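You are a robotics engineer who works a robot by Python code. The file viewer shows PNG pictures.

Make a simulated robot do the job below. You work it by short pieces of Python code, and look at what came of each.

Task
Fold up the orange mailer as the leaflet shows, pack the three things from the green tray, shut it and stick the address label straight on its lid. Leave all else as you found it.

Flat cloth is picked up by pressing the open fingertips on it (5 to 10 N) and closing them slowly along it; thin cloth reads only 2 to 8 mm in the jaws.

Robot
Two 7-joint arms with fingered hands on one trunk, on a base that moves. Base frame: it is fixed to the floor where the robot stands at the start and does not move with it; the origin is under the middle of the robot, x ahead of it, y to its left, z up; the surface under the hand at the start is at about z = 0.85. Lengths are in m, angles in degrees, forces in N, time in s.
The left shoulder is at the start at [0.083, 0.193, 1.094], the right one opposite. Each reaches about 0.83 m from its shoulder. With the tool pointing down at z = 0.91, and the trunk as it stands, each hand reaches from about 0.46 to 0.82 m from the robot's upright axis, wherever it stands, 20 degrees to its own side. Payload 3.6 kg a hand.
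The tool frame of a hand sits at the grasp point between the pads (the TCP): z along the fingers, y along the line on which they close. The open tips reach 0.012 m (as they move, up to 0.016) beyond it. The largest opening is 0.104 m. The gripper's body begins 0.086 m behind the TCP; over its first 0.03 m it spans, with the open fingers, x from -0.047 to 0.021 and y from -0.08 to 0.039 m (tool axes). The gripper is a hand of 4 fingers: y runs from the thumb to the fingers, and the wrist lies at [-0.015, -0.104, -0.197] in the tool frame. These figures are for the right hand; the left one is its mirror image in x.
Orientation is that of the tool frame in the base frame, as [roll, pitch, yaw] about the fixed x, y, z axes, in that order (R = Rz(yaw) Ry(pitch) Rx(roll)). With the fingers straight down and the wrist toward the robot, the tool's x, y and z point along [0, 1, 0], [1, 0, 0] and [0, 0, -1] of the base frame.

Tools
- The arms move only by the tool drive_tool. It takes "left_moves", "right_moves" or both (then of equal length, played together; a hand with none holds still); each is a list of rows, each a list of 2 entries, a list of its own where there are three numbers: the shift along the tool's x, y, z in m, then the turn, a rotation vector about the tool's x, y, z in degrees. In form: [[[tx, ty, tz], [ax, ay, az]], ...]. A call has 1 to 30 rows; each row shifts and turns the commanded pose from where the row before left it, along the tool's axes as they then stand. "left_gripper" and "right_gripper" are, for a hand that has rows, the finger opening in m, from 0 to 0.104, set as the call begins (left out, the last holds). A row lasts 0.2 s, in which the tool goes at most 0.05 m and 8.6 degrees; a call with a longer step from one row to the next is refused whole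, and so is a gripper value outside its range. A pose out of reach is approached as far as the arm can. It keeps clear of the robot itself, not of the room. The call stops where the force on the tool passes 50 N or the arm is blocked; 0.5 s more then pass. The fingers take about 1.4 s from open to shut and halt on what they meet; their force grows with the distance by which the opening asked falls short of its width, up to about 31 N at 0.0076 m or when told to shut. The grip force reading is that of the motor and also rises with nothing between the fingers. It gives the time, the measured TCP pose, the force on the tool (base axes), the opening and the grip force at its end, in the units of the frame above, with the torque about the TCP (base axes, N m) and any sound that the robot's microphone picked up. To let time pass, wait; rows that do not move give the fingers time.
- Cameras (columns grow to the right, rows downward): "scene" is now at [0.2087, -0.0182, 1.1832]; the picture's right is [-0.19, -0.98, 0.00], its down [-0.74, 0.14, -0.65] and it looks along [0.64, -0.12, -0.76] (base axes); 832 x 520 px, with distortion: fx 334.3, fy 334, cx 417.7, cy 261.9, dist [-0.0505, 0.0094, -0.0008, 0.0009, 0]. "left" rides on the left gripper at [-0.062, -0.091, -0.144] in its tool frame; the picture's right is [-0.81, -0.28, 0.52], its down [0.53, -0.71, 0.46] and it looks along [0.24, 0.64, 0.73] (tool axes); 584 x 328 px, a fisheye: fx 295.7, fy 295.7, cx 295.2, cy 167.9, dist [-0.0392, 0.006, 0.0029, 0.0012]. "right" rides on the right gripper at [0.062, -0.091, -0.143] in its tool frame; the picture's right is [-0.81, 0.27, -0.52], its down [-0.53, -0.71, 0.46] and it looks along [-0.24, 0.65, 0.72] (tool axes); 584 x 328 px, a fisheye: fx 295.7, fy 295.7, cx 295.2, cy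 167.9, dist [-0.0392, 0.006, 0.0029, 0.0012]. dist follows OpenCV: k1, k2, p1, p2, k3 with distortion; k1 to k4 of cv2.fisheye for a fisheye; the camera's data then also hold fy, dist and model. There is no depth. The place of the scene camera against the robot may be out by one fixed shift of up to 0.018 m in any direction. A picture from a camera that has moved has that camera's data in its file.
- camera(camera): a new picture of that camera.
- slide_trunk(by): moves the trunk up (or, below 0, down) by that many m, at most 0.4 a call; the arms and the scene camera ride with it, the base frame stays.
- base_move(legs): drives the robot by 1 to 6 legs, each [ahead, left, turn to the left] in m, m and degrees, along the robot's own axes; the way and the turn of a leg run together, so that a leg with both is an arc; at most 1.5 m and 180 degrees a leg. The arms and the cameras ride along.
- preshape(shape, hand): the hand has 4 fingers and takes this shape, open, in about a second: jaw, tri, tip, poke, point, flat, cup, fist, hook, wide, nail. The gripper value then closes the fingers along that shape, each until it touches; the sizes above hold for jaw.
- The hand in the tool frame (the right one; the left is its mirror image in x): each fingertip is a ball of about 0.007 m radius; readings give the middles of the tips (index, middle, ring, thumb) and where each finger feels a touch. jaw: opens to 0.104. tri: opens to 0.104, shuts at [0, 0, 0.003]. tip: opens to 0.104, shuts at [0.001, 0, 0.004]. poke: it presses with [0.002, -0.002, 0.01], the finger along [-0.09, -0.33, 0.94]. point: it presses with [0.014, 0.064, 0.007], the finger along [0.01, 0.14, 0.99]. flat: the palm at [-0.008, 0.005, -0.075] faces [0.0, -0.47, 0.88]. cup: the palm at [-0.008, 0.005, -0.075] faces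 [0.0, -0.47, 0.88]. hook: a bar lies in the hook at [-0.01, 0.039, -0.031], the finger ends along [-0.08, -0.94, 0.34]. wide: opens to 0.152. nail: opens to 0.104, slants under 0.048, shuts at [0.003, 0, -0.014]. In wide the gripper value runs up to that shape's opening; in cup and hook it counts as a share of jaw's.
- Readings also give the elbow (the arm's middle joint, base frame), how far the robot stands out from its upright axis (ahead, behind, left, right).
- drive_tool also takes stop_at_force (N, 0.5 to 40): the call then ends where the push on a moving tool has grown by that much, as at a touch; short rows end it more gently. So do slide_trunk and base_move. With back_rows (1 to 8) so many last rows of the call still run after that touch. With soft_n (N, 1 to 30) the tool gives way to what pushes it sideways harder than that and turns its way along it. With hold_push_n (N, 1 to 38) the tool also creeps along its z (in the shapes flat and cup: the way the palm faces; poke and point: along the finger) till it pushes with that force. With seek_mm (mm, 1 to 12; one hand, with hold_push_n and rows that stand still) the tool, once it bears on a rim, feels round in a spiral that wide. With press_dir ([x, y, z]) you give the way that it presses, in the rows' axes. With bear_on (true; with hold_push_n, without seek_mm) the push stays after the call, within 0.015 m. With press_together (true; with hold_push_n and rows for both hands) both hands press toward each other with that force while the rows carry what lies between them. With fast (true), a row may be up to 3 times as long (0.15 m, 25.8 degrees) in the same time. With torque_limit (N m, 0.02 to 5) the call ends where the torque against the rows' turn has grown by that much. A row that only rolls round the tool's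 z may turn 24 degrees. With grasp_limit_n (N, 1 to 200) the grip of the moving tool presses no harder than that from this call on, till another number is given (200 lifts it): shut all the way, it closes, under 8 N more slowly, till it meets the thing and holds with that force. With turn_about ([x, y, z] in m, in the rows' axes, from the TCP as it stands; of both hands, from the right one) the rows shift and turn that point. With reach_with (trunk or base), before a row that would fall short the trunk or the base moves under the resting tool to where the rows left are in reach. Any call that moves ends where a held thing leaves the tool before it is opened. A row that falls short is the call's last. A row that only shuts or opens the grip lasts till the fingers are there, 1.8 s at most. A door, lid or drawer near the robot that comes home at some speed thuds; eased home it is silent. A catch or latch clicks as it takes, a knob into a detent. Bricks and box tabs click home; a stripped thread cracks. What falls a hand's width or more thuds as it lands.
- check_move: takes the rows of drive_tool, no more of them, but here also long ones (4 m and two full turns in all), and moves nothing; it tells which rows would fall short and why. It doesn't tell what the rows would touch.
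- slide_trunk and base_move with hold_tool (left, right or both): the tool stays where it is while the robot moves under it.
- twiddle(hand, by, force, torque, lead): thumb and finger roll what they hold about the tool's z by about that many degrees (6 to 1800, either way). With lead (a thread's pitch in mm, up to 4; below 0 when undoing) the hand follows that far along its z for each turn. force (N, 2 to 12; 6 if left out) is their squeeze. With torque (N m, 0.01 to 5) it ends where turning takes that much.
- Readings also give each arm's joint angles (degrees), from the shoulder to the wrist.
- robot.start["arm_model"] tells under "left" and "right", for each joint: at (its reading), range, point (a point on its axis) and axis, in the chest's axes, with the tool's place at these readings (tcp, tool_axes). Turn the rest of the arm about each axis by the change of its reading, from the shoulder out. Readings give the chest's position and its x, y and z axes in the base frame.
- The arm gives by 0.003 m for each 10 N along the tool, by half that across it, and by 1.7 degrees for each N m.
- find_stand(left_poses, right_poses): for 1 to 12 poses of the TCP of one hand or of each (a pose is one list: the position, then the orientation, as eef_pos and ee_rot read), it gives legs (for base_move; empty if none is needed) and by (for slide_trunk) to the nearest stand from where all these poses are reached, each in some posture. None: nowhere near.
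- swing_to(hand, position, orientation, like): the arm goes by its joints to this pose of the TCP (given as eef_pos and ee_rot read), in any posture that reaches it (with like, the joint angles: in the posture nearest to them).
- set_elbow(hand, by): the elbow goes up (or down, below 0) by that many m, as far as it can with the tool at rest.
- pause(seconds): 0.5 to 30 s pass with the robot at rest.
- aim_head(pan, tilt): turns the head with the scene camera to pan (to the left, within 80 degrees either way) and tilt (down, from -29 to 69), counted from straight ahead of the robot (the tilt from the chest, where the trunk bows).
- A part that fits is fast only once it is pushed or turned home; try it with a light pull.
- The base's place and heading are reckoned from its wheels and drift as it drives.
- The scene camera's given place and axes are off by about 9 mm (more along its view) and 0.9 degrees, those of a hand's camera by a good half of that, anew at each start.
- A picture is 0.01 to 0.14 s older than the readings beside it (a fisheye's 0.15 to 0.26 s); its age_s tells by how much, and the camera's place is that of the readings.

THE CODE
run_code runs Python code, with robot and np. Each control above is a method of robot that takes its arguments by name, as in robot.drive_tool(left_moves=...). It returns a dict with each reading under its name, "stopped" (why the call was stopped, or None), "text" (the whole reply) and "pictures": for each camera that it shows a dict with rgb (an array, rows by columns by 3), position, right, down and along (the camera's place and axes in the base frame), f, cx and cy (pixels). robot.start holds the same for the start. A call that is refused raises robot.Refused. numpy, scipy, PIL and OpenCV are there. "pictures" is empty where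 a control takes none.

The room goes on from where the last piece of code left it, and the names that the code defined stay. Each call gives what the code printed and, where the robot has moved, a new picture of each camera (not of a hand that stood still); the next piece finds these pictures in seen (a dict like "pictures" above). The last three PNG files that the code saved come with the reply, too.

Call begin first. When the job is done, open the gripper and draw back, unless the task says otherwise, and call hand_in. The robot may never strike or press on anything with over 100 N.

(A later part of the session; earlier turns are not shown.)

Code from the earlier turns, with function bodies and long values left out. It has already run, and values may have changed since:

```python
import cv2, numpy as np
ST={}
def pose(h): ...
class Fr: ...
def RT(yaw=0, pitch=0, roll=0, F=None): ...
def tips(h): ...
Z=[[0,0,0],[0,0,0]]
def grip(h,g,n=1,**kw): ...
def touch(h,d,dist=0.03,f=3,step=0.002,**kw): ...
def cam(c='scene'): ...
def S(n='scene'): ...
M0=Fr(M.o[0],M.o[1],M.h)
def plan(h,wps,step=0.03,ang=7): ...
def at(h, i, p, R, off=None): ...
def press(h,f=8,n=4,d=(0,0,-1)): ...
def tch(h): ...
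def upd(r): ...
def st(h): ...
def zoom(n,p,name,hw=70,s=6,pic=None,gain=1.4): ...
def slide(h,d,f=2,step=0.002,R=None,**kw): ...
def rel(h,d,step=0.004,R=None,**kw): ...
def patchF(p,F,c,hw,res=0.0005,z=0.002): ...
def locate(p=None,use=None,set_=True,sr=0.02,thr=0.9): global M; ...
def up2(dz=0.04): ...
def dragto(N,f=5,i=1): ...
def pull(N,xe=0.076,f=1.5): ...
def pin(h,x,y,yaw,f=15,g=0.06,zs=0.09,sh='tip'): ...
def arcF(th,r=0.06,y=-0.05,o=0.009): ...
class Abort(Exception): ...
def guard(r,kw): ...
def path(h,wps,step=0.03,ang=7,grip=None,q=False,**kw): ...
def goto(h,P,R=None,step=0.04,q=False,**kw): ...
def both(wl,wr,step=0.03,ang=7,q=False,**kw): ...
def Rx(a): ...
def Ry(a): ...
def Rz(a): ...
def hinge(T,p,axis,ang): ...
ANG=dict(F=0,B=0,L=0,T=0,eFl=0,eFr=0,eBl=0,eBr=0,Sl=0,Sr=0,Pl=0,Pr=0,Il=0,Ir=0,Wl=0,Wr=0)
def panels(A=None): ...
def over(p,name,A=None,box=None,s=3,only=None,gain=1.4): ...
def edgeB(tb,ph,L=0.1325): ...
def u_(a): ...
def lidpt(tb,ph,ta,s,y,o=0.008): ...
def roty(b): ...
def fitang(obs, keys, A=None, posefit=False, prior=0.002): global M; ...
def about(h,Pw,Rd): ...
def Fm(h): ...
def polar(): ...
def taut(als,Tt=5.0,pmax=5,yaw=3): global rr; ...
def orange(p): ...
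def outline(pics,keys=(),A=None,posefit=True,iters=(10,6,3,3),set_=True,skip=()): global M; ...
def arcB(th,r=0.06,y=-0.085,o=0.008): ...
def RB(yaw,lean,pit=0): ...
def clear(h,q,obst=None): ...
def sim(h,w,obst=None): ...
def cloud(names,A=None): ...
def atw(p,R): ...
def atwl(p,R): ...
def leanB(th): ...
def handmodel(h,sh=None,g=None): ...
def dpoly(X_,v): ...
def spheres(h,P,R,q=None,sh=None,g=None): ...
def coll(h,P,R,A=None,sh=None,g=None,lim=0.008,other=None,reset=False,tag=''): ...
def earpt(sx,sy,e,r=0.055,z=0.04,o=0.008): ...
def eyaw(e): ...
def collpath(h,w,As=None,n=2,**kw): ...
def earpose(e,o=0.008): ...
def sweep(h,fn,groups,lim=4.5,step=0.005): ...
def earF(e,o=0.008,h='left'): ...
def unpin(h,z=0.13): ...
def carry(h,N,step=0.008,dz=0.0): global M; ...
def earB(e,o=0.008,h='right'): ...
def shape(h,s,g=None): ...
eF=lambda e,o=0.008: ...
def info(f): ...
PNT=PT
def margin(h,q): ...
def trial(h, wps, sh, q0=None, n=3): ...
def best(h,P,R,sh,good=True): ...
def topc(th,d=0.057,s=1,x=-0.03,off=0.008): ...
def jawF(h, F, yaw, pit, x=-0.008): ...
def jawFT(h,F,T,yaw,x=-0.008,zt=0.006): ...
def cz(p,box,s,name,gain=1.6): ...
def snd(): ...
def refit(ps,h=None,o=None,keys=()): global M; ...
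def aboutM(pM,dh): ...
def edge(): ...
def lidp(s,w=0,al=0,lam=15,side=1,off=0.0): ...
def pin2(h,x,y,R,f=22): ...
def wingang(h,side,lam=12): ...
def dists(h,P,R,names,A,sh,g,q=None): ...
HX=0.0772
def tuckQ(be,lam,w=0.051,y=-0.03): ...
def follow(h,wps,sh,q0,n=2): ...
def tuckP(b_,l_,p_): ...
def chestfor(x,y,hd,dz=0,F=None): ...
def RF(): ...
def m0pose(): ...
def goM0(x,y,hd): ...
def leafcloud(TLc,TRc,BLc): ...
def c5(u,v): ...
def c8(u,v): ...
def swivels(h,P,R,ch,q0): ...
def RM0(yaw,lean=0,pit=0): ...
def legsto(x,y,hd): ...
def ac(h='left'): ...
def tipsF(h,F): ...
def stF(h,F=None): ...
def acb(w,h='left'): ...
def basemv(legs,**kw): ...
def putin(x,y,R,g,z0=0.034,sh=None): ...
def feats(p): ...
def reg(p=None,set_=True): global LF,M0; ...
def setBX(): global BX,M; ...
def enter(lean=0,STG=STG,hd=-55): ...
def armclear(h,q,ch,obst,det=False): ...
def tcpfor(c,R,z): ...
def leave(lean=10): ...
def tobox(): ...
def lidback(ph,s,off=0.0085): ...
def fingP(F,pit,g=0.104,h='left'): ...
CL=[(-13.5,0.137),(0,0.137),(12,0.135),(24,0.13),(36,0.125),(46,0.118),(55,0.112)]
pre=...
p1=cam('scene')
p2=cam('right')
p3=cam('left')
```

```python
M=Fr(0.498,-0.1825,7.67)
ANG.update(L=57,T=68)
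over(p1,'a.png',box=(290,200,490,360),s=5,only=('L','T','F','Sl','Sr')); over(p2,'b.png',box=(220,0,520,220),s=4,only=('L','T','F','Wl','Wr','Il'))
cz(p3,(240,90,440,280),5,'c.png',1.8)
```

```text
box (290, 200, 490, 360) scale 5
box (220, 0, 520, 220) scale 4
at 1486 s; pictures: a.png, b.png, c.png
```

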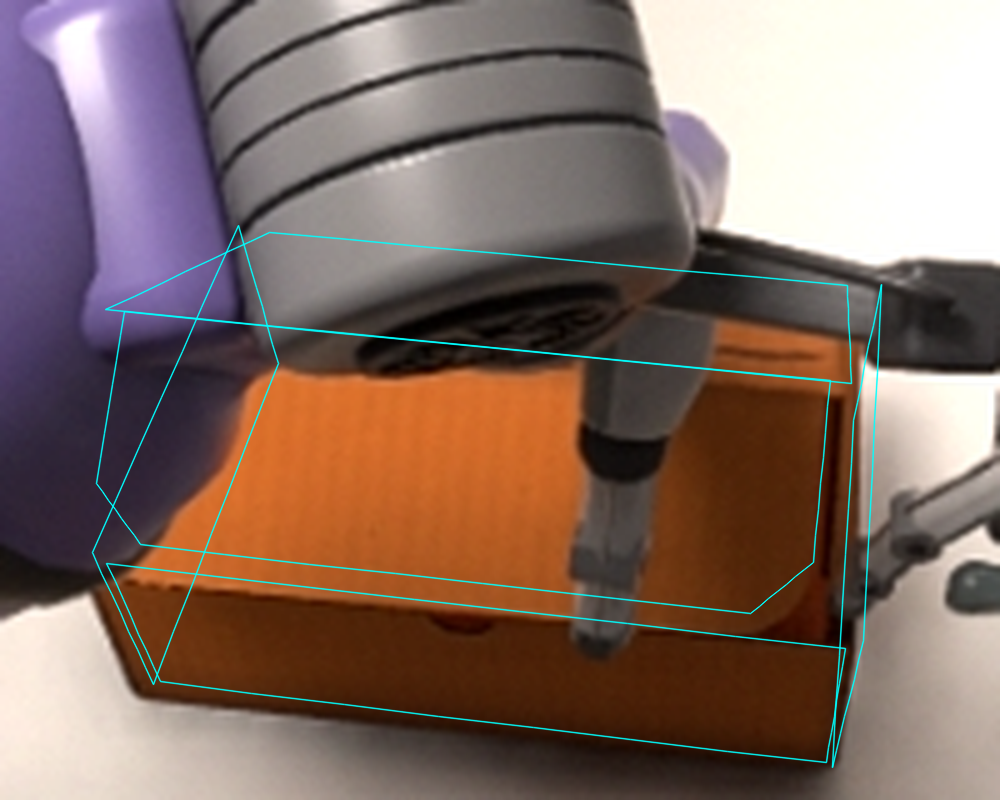

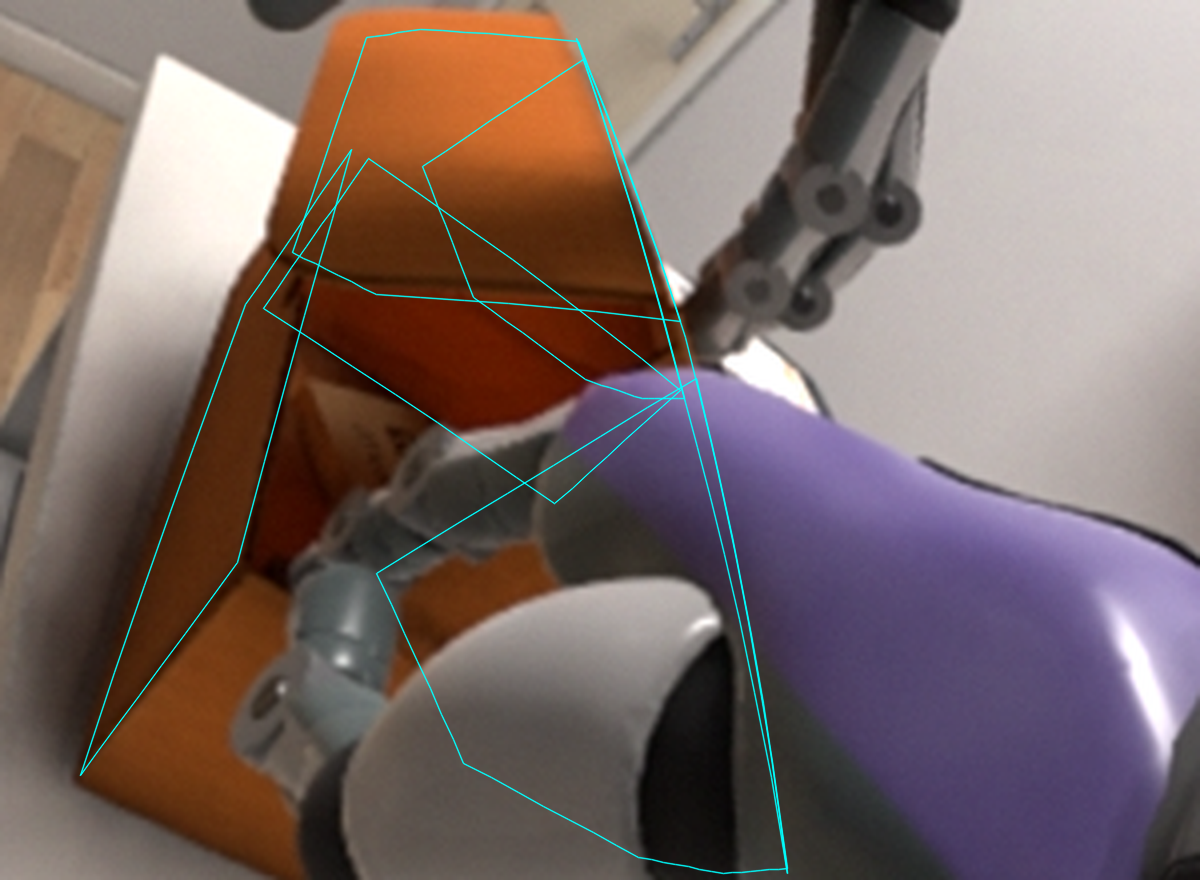

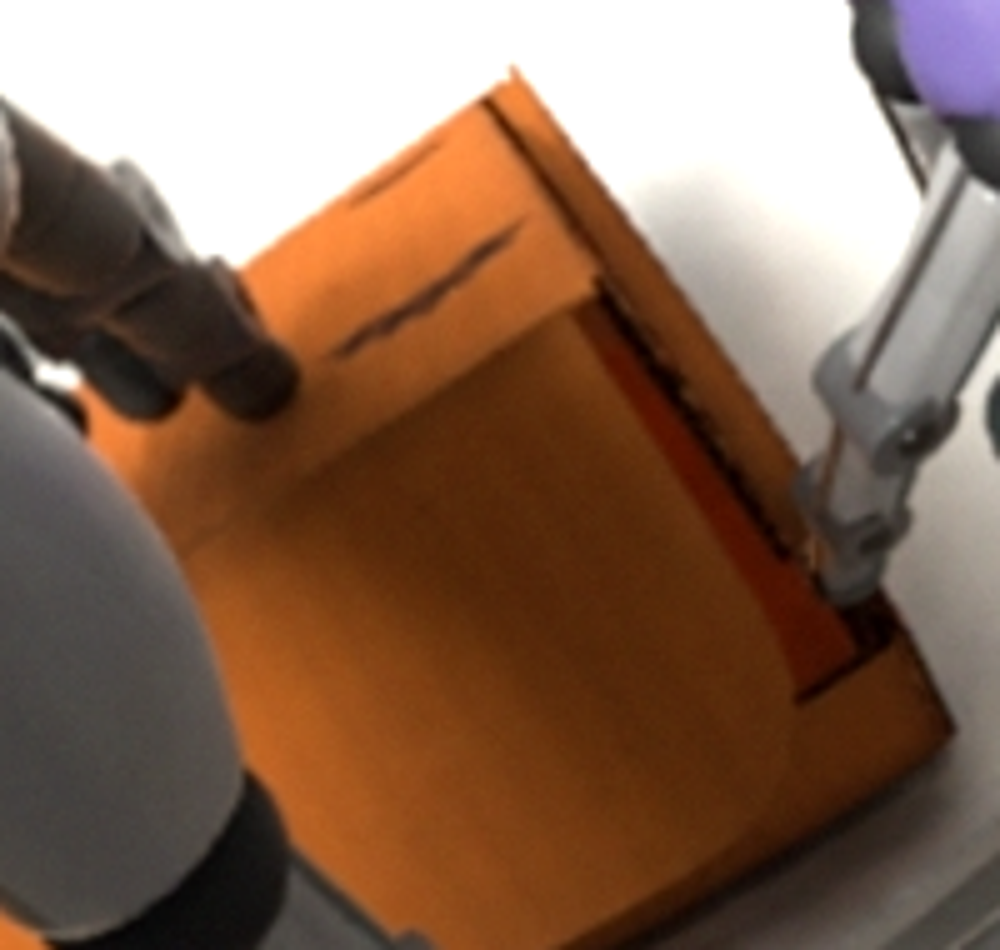

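```python
import inspect
print(ANG)
print(M)
st('left');st('right')
```

```text
{'F': 87, 'B': 89.5, 'L': 57, 'T': 68, 'eFl': 87, 'eFr': 89, 'eBl': 92.5, 'eBr': 90, 'Sl': 87.5, 'Sr': 87.5, 'Pl': 92, 'Pr': 92, 'Il': 88.5, 'Ir': 88.5, 'Wl': 89.1, 'Wr': 87}
<Fr object at 0x7fe960b7be30>
left tips [[-0.0217, -0.0586, 0.146], [-0.1291, -0.0527, 0.1497]] touch [[-0.0249, -0.0591, 0.1412], None, None, None] F [0.7 1.2 1.7] w 0.0951 g 0.1 |  []
right tips [[-0.0658, -0.1173, 0.0819], [-0.0727, -0.151, 0.1046]] touch [[-0.0652, -0.1178, 0.0785], None, None, None] F [-0.7 -0.4 14.5] w 0.096 g 0.0 |  []
at 1486 s; pictures: none, as the robot has not moved
```

```python
import dis
print(vars(M), vars(M0))
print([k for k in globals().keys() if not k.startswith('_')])
print(pose('left')); print(pose('right'))
print({k:v for k,v in ST['left'].items() if k not in('text','pictures')} if 'left' in ST else ST.keys())
pl=cam('left'); pr=cam('right'); ps=cam('scene')
from PIL import Image
Image.fromarray(ps['rgb']).resize((1664,1040),Image.LANCZOS).save('s.png')
Image.fromarray(pl['rgb']).resize((1168,656),Image.LANCZOS).save('l.png')
Image.fromarray(pr['rgb']).resize((1168,656),Image.LANCZOS).save('r.png')
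```

```text
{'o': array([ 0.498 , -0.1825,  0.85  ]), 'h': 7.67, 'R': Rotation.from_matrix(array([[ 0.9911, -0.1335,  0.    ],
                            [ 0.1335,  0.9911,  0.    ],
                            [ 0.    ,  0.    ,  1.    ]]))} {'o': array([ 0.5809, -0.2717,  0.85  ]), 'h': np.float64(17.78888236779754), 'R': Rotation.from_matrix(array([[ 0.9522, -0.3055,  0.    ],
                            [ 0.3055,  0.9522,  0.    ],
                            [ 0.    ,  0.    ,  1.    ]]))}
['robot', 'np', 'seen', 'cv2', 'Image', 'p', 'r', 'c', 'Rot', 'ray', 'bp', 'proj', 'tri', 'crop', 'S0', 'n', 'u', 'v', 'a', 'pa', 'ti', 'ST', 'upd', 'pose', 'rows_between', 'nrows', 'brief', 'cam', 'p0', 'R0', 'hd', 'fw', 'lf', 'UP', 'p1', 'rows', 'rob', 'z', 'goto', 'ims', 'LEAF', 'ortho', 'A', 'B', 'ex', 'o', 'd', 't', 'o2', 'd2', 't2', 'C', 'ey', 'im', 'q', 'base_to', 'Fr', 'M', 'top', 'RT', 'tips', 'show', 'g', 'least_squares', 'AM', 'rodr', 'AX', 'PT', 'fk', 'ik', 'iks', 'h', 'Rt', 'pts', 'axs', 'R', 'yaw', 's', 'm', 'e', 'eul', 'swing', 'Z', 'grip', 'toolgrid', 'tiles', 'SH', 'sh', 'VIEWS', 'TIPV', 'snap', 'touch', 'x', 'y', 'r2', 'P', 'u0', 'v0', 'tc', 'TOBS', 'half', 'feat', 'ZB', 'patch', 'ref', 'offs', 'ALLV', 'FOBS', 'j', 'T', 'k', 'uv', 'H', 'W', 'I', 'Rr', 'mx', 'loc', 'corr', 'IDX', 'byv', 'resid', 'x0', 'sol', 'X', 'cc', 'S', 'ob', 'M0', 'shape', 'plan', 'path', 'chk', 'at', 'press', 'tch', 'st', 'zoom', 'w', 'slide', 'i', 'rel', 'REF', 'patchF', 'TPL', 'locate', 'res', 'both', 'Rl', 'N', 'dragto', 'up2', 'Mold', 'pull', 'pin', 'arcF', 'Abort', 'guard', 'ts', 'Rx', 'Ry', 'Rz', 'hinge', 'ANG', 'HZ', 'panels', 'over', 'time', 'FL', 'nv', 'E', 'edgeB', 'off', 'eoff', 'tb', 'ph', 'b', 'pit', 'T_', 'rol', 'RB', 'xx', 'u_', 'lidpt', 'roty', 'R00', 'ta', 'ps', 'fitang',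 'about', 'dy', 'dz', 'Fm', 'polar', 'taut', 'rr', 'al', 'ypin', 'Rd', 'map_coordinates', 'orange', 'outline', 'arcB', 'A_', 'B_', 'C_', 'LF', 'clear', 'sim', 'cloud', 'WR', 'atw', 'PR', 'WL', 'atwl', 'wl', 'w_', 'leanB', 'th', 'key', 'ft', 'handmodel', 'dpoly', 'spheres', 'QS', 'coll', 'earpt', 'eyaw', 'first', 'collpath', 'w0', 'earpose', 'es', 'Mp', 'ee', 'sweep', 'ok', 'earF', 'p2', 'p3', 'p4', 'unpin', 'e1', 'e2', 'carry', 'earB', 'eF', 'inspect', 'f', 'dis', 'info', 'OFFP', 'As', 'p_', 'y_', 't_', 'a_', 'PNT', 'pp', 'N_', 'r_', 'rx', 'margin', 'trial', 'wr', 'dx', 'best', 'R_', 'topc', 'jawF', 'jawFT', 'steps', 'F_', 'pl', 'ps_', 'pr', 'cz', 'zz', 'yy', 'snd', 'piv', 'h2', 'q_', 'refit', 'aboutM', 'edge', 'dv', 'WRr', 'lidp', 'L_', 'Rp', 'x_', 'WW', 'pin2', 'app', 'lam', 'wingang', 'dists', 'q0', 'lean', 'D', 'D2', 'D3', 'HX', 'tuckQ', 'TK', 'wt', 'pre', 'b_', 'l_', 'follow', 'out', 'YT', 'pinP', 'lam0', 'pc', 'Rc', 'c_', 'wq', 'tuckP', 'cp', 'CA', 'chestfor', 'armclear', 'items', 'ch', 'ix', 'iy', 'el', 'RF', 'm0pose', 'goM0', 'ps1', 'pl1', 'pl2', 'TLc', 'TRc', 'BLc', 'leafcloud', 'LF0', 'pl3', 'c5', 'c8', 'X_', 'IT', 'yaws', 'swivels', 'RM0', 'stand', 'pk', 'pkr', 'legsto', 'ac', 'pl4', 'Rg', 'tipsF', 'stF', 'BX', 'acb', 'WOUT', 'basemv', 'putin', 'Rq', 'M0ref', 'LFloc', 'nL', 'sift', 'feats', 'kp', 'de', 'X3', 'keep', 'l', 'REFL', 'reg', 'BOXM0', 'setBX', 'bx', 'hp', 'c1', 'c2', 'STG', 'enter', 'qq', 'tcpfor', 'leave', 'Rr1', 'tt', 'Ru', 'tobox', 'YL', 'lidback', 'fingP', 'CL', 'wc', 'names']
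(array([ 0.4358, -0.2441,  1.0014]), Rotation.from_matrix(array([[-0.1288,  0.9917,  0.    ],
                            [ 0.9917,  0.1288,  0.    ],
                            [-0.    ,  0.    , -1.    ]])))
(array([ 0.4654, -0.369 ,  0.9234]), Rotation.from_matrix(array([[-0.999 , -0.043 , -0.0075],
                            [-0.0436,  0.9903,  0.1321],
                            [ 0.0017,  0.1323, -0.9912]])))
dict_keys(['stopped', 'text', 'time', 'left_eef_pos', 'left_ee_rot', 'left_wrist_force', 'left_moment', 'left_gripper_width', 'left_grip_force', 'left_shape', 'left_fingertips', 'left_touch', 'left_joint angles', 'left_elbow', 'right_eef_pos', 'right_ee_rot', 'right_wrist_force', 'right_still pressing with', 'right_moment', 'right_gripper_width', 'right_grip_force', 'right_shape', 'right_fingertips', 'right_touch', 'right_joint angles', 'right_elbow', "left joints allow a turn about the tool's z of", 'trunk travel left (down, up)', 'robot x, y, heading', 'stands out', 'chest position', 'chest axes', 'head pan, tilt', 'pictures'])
at 1488 s; pictures: s.png, l.png, r.png
```

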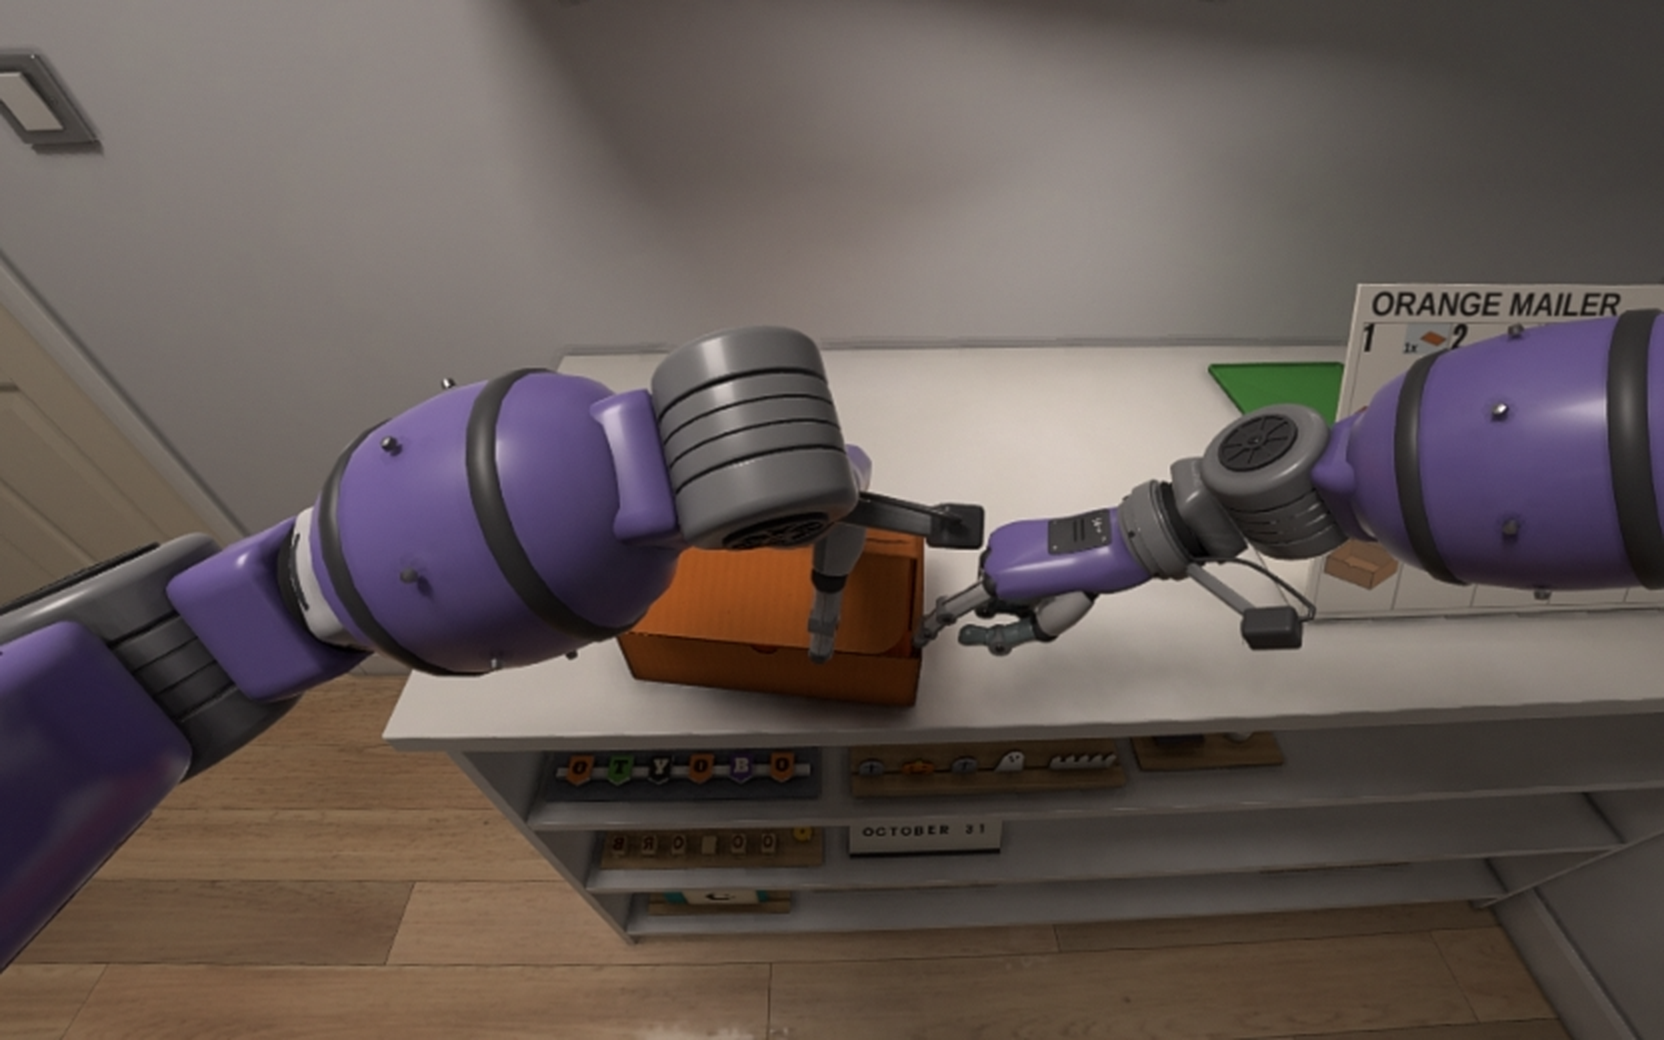

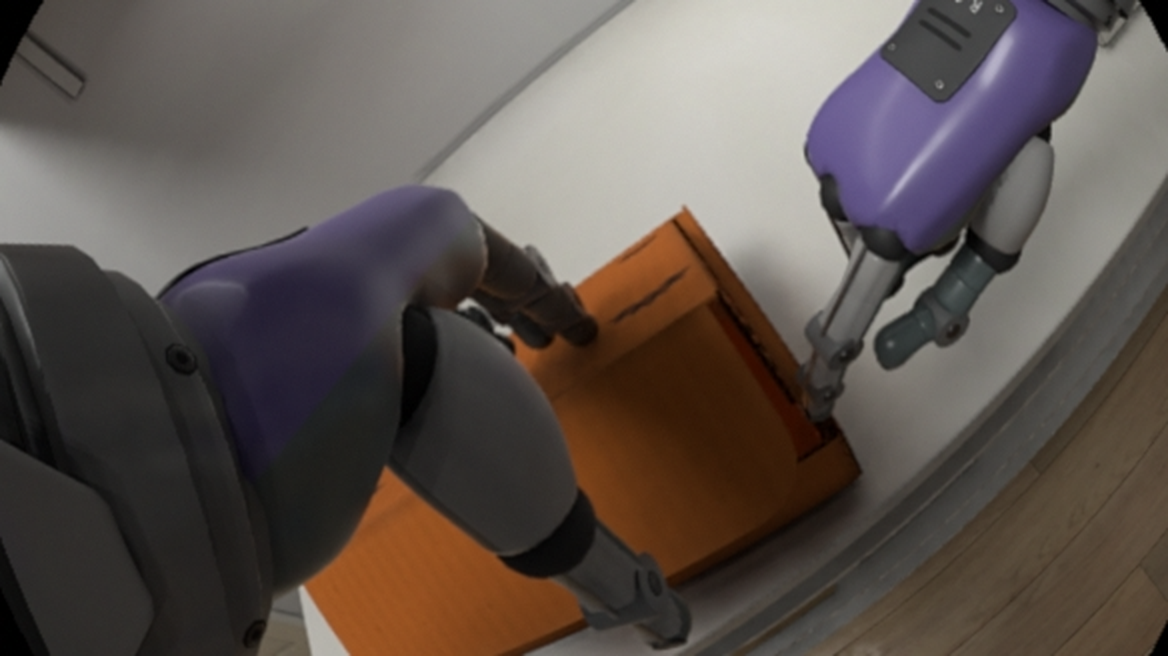

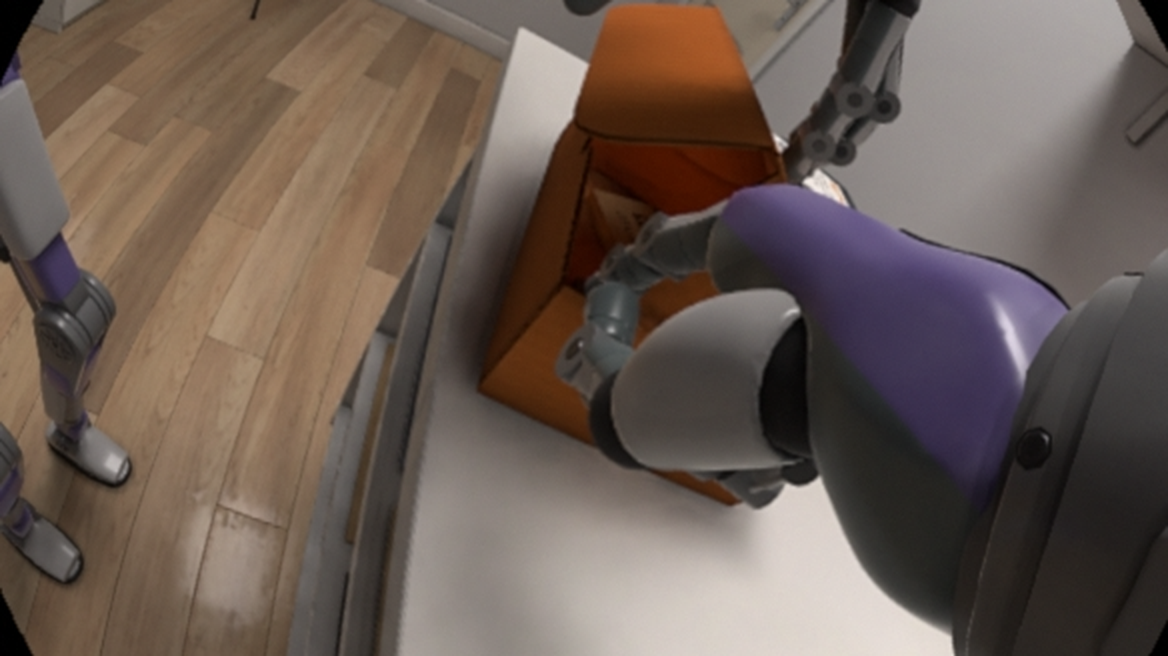

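```python
print([m for m in dir(M) if not m.startswith('_')])
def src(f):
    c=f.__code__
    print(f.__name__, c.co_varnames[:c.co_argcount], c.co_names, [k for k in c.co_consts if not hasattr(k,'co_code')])
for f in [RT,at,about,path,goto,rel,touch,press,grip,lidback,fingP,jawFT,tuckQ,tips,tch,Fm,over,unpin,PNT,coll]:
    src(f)
import dis
dis.dis(jawFT)
```

```text
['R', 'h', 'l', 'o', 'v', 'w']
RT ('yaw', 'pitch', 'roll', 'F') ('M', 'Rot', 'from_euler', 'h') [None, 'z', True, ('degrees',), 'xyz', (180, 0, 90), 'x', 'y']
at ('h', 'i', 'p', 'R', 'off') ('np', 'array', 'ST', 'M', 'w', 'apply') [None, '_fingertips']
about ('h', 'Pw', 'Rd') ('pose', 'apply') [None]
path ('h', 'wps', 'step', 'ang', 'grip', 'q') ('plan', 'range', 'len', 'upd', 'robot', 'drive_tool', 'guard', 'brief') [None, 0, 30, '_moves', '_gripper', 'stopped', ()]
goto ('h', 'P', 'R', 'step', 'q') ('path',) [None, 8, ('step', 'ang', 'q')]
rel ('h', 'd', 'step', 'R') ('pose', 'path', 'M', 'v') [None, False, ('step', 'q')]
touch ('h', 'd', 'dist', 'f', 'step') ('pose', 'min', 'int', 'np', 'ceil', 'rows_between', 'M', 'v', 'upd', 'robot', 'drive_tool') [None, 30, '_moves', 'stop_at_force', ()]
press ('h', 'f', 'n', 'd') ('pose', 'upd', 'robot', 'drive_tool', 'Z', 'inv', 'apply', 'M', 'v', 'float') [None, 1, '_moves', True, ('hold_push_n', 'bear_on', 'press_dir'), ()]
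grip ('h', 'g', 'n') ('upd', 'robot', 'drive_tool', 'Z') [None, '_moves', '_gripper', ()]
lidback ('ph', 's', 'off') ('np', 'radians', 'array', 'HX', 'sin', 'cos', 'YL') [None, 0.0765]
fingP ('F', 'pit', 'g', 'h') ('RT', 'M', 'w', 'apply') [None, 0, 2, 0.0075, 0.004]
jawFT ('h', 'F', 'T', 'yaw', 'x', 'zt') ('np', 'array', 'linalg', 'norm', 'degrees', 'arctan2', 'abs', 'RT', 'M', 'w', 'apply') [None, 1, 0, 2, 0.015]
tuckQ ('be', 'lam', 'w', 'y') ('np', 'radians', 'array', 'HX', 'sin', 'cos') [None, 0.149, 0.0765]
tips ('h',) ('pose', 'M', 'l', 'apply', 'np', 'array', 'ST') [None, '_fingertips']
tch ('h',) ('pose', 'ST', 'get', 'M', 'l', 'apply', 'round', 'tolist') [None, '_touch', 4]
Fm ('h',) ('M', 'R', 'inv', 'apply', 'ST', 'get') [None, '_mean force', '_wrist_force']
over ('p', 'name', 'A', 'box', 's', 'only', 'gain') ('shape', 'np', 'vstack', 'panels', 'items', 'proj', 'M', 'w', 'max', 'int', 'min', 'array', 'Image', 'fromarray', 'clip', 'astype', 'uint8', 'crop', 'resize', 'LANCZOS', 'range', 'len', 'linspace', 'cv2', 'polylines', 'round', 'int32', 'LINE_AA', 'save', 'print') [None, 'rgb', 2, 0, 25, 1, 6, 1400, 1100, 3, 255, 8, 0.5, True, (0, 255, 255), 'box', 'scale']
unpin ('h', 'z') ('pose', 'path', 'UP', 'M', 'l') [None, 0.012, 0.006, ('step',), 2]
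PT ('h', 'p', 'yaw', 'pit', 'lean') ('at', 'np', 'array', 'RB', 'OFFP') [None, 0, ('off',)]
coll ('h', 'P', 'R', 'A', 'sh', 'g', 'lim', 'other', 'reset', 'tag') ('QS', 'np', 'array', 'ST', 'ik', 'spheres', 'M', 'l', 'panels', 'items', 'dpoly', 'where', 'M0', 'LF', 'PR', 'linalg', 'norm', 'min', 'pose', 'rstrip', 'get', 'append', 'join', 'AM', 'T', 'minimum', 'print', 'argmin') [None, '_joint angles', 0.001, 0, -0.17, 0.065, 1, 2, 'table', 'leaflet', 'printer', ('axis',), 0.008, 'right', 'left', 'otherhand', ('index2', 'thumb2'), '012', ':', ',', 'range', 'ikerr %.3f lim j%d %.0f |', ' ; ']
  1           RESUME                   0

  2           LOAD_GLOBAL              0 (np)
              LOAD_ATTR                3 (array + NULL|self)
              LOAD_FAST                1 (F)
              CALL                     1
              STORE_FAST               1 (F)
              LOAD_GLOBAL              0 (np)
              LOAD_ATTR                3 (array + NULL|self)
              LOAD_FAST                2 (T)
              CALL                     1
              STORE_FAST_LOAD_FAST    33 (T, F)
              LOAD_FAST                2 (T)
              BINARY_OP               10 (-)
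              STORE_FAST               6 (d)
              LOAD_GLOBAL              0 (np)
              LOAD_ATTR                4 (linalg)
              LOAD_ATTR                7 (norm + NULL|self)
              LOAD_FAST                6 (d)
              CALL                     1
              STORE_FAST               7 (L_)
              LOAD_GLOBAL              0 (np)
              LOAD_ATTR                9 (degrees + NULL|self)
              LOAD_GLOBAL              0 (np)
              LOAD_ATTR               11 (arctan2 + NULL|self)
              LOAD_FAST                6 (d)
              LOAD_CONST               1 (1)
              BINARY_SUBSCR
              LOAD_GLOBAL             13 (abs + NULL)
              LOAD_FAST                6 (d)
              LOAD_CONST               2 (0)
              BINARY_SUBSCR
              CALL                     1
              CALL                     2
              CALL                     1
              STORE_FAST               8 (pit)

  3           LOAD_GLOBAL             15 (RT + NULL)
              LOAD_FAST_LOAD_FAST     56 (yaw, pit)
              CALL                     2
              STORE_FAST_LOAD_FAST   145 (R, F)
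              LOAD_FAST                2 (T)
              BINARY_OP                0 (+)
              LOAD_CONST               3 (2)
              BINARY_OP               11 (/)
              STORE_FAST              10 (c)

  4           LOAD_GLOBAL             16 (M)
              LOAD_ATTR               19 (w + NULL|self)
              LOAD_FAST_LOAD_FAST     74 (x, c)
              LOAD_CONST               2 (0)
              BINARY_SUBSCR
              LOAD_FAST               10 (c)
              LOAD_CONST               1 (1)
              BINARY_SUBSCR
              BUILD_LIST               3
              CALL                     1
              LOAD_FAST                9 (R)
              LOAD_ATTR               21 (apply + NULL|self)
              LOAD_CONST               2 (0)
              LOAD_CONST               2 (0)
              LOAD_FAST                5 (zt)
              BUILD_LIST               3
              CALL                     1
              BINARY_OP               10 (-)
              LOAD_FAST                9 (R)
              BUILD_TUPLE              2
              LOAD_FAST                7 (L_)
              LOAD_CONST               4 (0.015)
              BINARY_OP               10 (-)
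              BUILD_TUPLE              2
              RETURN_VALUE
at 1488 s; pictures: none, as the robot has not moved
```

```python
o=M.w([-0.0043,0.0048,0]); M=Fr(o[0],o[1],7.67+0.8)
over(ps,'a.png',s=4); over(pl,'b.png',s=3); over(pr,'c.png',s=3)
print(tips('left').round(4)); print(np.array(ST['left_fingertips']))
dis.dis(tuckQ)
print(M.l(pose('left')[0]))
```

```text
box (279, 221, 487, 378) scale 6
box (119, 77, 453, 328) scale 4
box (210, 0, 442, 274) scale 4
[[-0.0183 -0.0631  0.146 ]
 [-0.0077 -0.047   0.1484]
 [-0.0054 -0.0298  0.1508]
 [-0.1256 -0.0557  0.1497]]
[[-0.0056  0.0482  0.0054]
 [ 0.0107  0.0585  0.003 ]
 [ 0.028   0.0604  0.0006]
 [-0.0002 -0.0592  0.0017]]
  2           RESUME                   0

  3           LOAD_GLOBAL              0 (np)
              LOAD_ATTR                3 (radians + NULL|self)
              LOAD_FAST                1 (lam)
              CALL                     1
              STORE_FAST               4 (l_)
              LOAD_GLOBAL              0 (np)
              LOAD_ATTR                3 (radians + NULL|self)
              LOAD_FAST_LOAD_FAST     16 (lam, be)
              BINARY_OP               10 (-)
              CALL                     1
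              STORE_FAST               5 (f_)

  4           LOAD_GLOBAL              0 (np)
              LOAD_ATTR                5 (array + NULL|self)
              LOAD_GLOBAL              6 (HX)
              LOAD_CONST               1 (0.149)
              LOAD_GLOBAL              0 (np)
              LOAD_ATTR                9 (sin + NULL|self)
              LOAD_FAST                4 (l_)
              CALL                     1
              BINARY_OP                5 (*)
              BINARY_OP                0 (+)
              LOAD_FAST                2 (w)
              LOAD_GLOBAL              0 (np)
              LOAD_ATTR                9 (sin + NULL|self)
              LOAD_FAST                5 (f_)
              CALL                     1
              BINARY_OP                5 (*)
              BINARY_OP                0 (+)
              LOAD_FAST                3 (y)
              LOAD_CONST               2 (0.0765)
              LOAD_CONST               1 (0.149)
              LOAD_GLOBAL              0 (np)
              LOAD_ATTR               11 (cos + NULL|self)
              LOAD_FAST                4 (l_)
              CALL                     1
              BINARY_OP                5 (*)
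              BINARY_OP                0 (+)
              LOAD_FAST                2 (w)
              LOAD_GLOBAL              0 (np)
              LOAD_ATTR               11 (cos + NULL|self)
              LOAD_FAST                5 (f_)
              CALL                     1
              BINARY_OP                5 (*)
              BINARY_OP                0 (+)
              BUILD_LIST               3
              CALL                     1
              RETURN_VALUE
[-0.0664 -0.0566  0.1514]
at 1488 s; pictures: a.png, b.png, c.png
```

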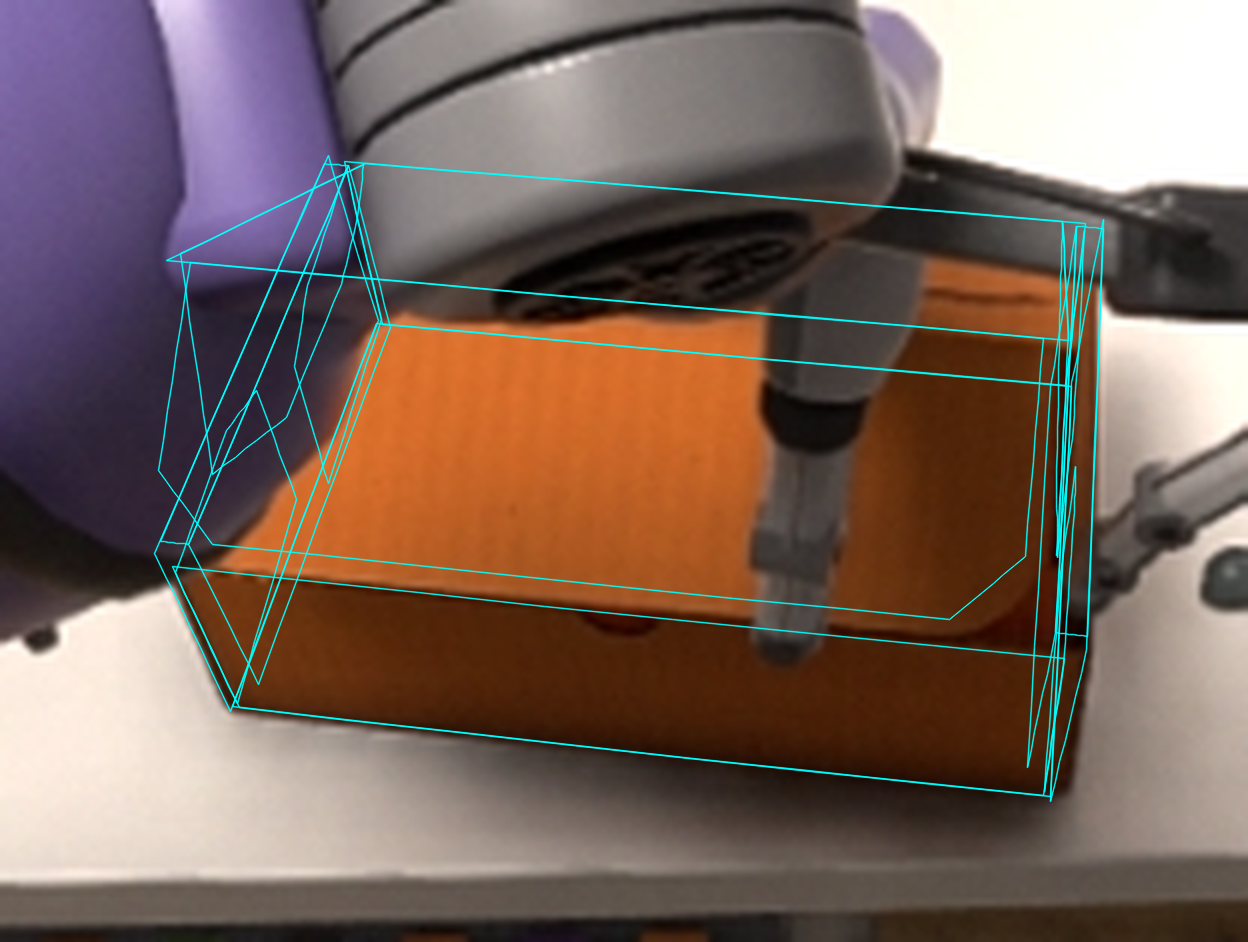

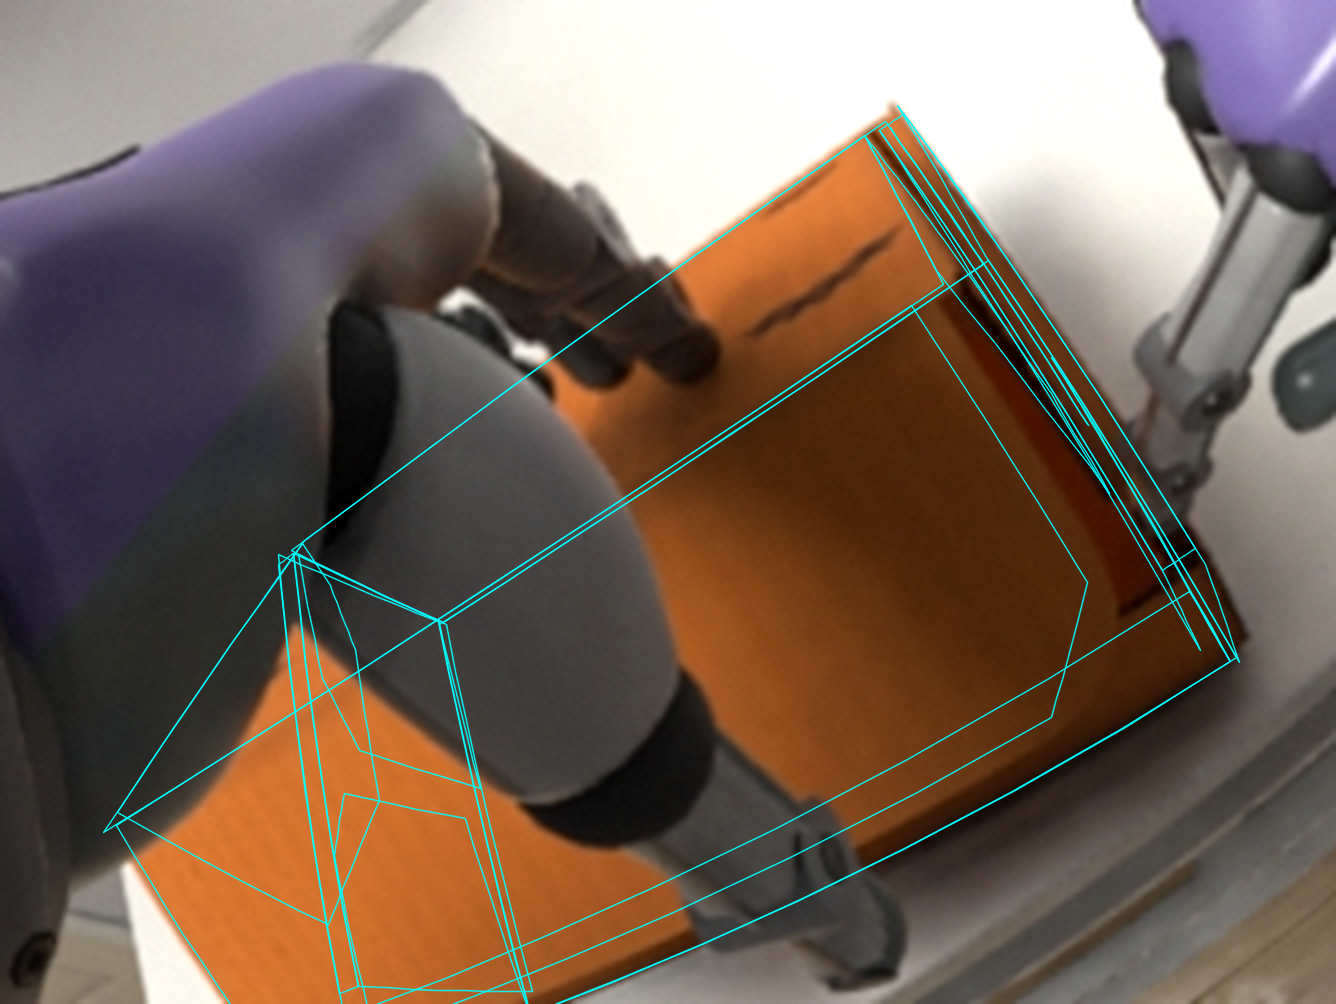

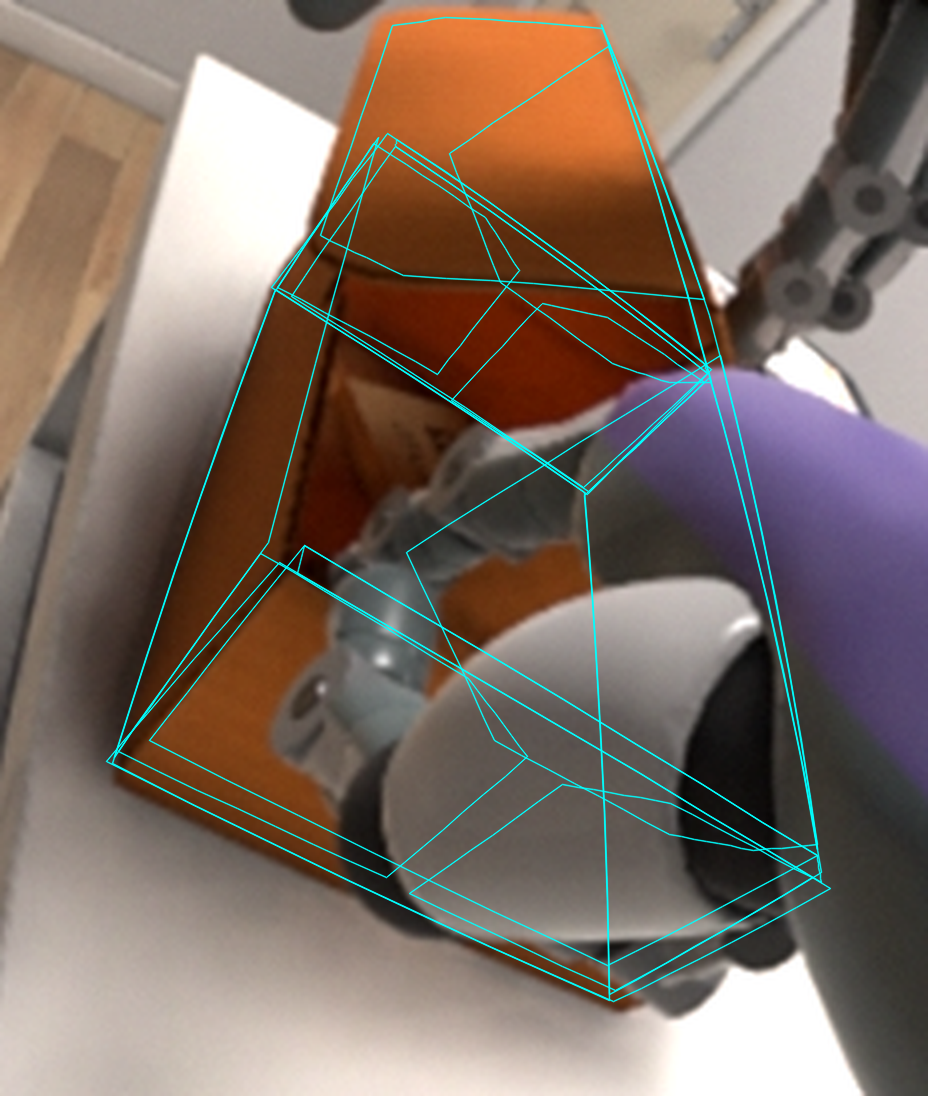

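```python
o=M.w([0.001,-0.002,0]); M=Fr(o[0],o[1],M.h+0.4); ANG['F']=88
YL=-0.055
def flapP(ph,be,w,off=0.0085):
    q=tuckQ(be,-ph,w,YL); f=np.radians(-ph-be)
    n=np.array([np.cos(f),0,-np.sin(f)])
    return q+off*n
def jawXZ(F,T,zt=0.004):
    F=np.array(F);T=np.array(T);d=F-T;L=np.linalg.norm(d)
    pit=np.degrees(np.arctan2(d[2],d[0])); R=RT(0,pit)
    return M.w((F+T)/2)-R.apply([0,0,zt]),R,L-0.015,pit
for ph,be,w,s in [(58,68,0.043,0.11),(59,80,0.043,0.11),(60,92,0.045,0.108),(60,104,0.047,0.105),(64,104,0.043,0.105),(70,104,0.04,0.105),(74,100,0.03,0.1)]:
    F=lidback(ph,s);T=flapP(ph,be,w);P,R,g,pit=jawXZ(F,T)
    print(ph,be,F.round(4),T.round(4),round(g,4),round(pit,1),'edge',tuckQ(be,-ph,0.067).round(4))
print(RT(0,30).apply([0,1,0]),RT(0,30).apply([0,0,1]))
def lidang(p,off=0.0085):
    dx=HX-p[0];dz=p[2]-0.0765;r=np.hypot(dx,dz)
    return np.degrees(np.arctan2(dx,dz)+np.arcsin(off/r)),np.sqrt(r*r-off*off)
def rep():
    t=tips('left'); print('t',round(ST['time']),'stop',ST['stopped'],'lid from tips',[np.round(lidang(x),3).tolist() for x in t[:3]],'thumb',t[3].round(4),'touch',tch('left'),'F',Fm('left').round(1),'w',round(ST['left_gripper_width'],4),'g',round(ST['left_grip_force'],1),snd())
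rep()
for g in (0.09,0.078):
    P,R=fingP(lidback(58,0.111),1,g)
    print(M.l(P).round(4))
    path('left',[(P,R)],step=0.003,grip=g,q=True)
    rep()
print(np.array(ST['left_fingertips']))
```

```text
58 68 [-0.0116 -0.055   0.142 ] [-0.0889 -0.055   0.1371] 0.0625 3.7 edge [-0.1034 -0.03    0.1161]
59 80 [-0.0127 -0.055   0.1404] [-0.0851 -0.055   0.1264] 0.0588 11.0 edge [-0.0945 -0.03    0.1027]
60 92 [-0.0121 -0.055   0.1379] [-0.0805 -0.055   0.1153] 0.057 18.3 edge [-0.0833 -0.03    0.0918]
60 104 [-0.0095 -0.055   0.1364] [-0.073  -0.055   0.1082] 0.0545 24.0 edge [-0.0703 -0.03    0.0866]
64 104 [-0.0134 -0.055   0.1302] [-0.074  -0.055   0.1015] 0.052 25.3 edge [-0.0707 -0.03    0.0763]
70 104 [-0.0186 -0.055   0.1204] [-0.0754 -0.055   0.0886] 0.0502 29.2 edge [-0.0698 -0.03    0.0608]
74 100 [-0.0166 -0.055   0.1122] [-0.0776 -0.055   0.0886] 0.0504 21.1 edge [-0.073  -0.03    0.0509]
[0.8557 0.1335 0.5   ] [ 0.494   0.0771 -0.866 ]
t 1486 stop None lid from tips [[58.439, 0.119], [54.507, 0.112], [52.805, 0.112]] thumb [-0.1269 -0.0528  0.1497] touch [[-0.0229, -0.0614, 0.1412], None, None, None] F [0.7 1.2 1.7] w 0.0951 g 0.1 []
[-0.065  -0.055   0.1456]
t1491
 l p[0.4372, -0.2427, 0.9957] r[179.2, -0.1, 98.9] F[0.9, 0.2, 1.4] w0.0870 g0.0
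 r p[0.4657, -0.3693, 0.9238] r[172.3, -0.3, -177.8] F[-1.3, -2.1, 14.8] w0.0000 g0.0
  left_touch: [[-0.0062, 0.0498, 0.0074], [0.0109, 0.0484, 0.0075], None, None]
  right_still pressing with: 14
  right_touch: [[0.0138, 0.0624, 0.0051], None, None, None]
  left joints allow a turn about the tool's z of: [230.0, -90.0]
t 1491 stop None lid from tips [[57.41, 0.112], [57.848, 0.113], [56.601, 0.113]] thumb [-0.1189 -0.053   0.1423] touch [[-0.0162, -0.0591, 0.139], [-0.0176, -0.042, 0.1389], None, None] F [0.9 0.1 1.4] w 0.087 g 0.0 []
[-0.059  -0.055   0.1457]
t1492
 l p[0.4457, -0.2449, 0.9966] r[179.2, -0.1, 99.0] F[0.3, 0.4, 0.2] w0.0774 g0.0
 r p[0.4657, -0.3682, 0.9226] r[172.5, -0.1, -177.7] F[-0.5, 0.8, 13.7] w0.0962 g0.1
  left_touch: [[-0.0057, 0.041, 0.0088], None, None, None]
  right_still pressing with: 14
  right_touch: [[0.0142, 0.0624, 0.0029], None, None, None]
  left joints allow a turn about the tool's z of: [230.0, -100.0]
t 1492 stop None lid from tips [[57.957, 0.112], [57.092, 0.109], [57.531, 0.115]] thumb [-0.1003 -0.056   0.1416] touch [[-0.017, -0.0621, 0.1384], None, None, None] F [0.4 0.3 0.2] w 0.0774 g 0.0 []
[[-0.0061  0.0445  0.0039]
 [ 0.0112  0.048   0.0042]
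 [ 0.0267  0.0425  0.0016]
 [ 0.0006 -0.0423  0.0044]]
at 1492 s; pictures: scene, left
```

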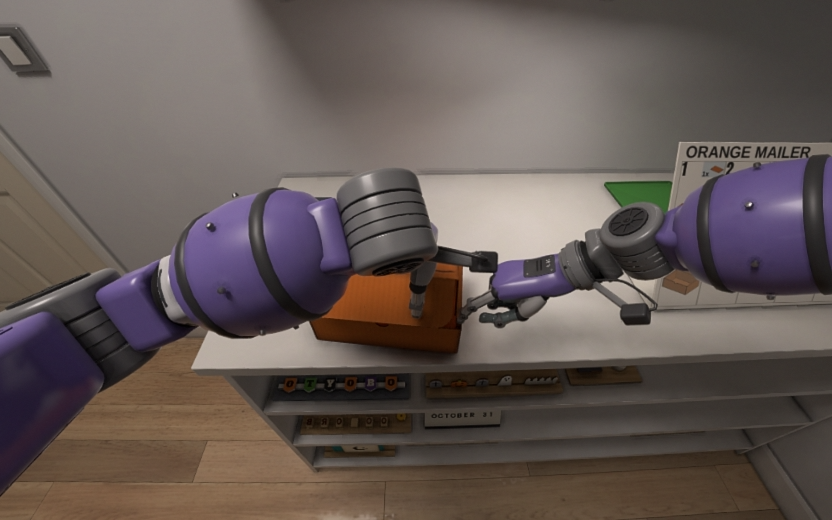

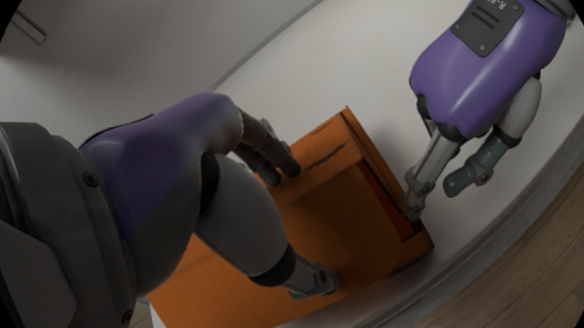

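```python
F=lidback(58,0.11);T=flapP(58,68,0.043);P,R,g,pit=jawXZ(F,T)
path('left',[(P,R)],step=0.003,grip=0.061,q=True,grasp_limit_n=20) if False else upd(robot.drive_tool(left_moves=plan('left',[(P,R)],0.003,3)+[Z],left_gripper=0.061,grasp_limit_n=20))
rep();print(np.array(ST['left_fingertips']))
pr=cam('right');cz(pr,(200,0,460,280),4,'c.png',1.4)
```

```text
t 1494 stop None lid from tips [[57.865, 0.11], [58.399, 0.11], [57.373, 0.114]] thumb [-0.0883 -0.0558  0.1377] touch [None, [-0.0124, -0.0428, 0.1354], None, [-0.084, -0.0541, 0.1318]] F [-0.5 -0.   2.3] w 0.0636 g 5.4 []
[[-0.0062  0.0415  0.004 ]
 [ 0.0106  0.0408  0.0047]
 [ 0.0274  0.0389  0.0008]
 [-0.0017 -0.0359  0.0031]]
at 1494 s; pictures: scene, right, left, c.png
```

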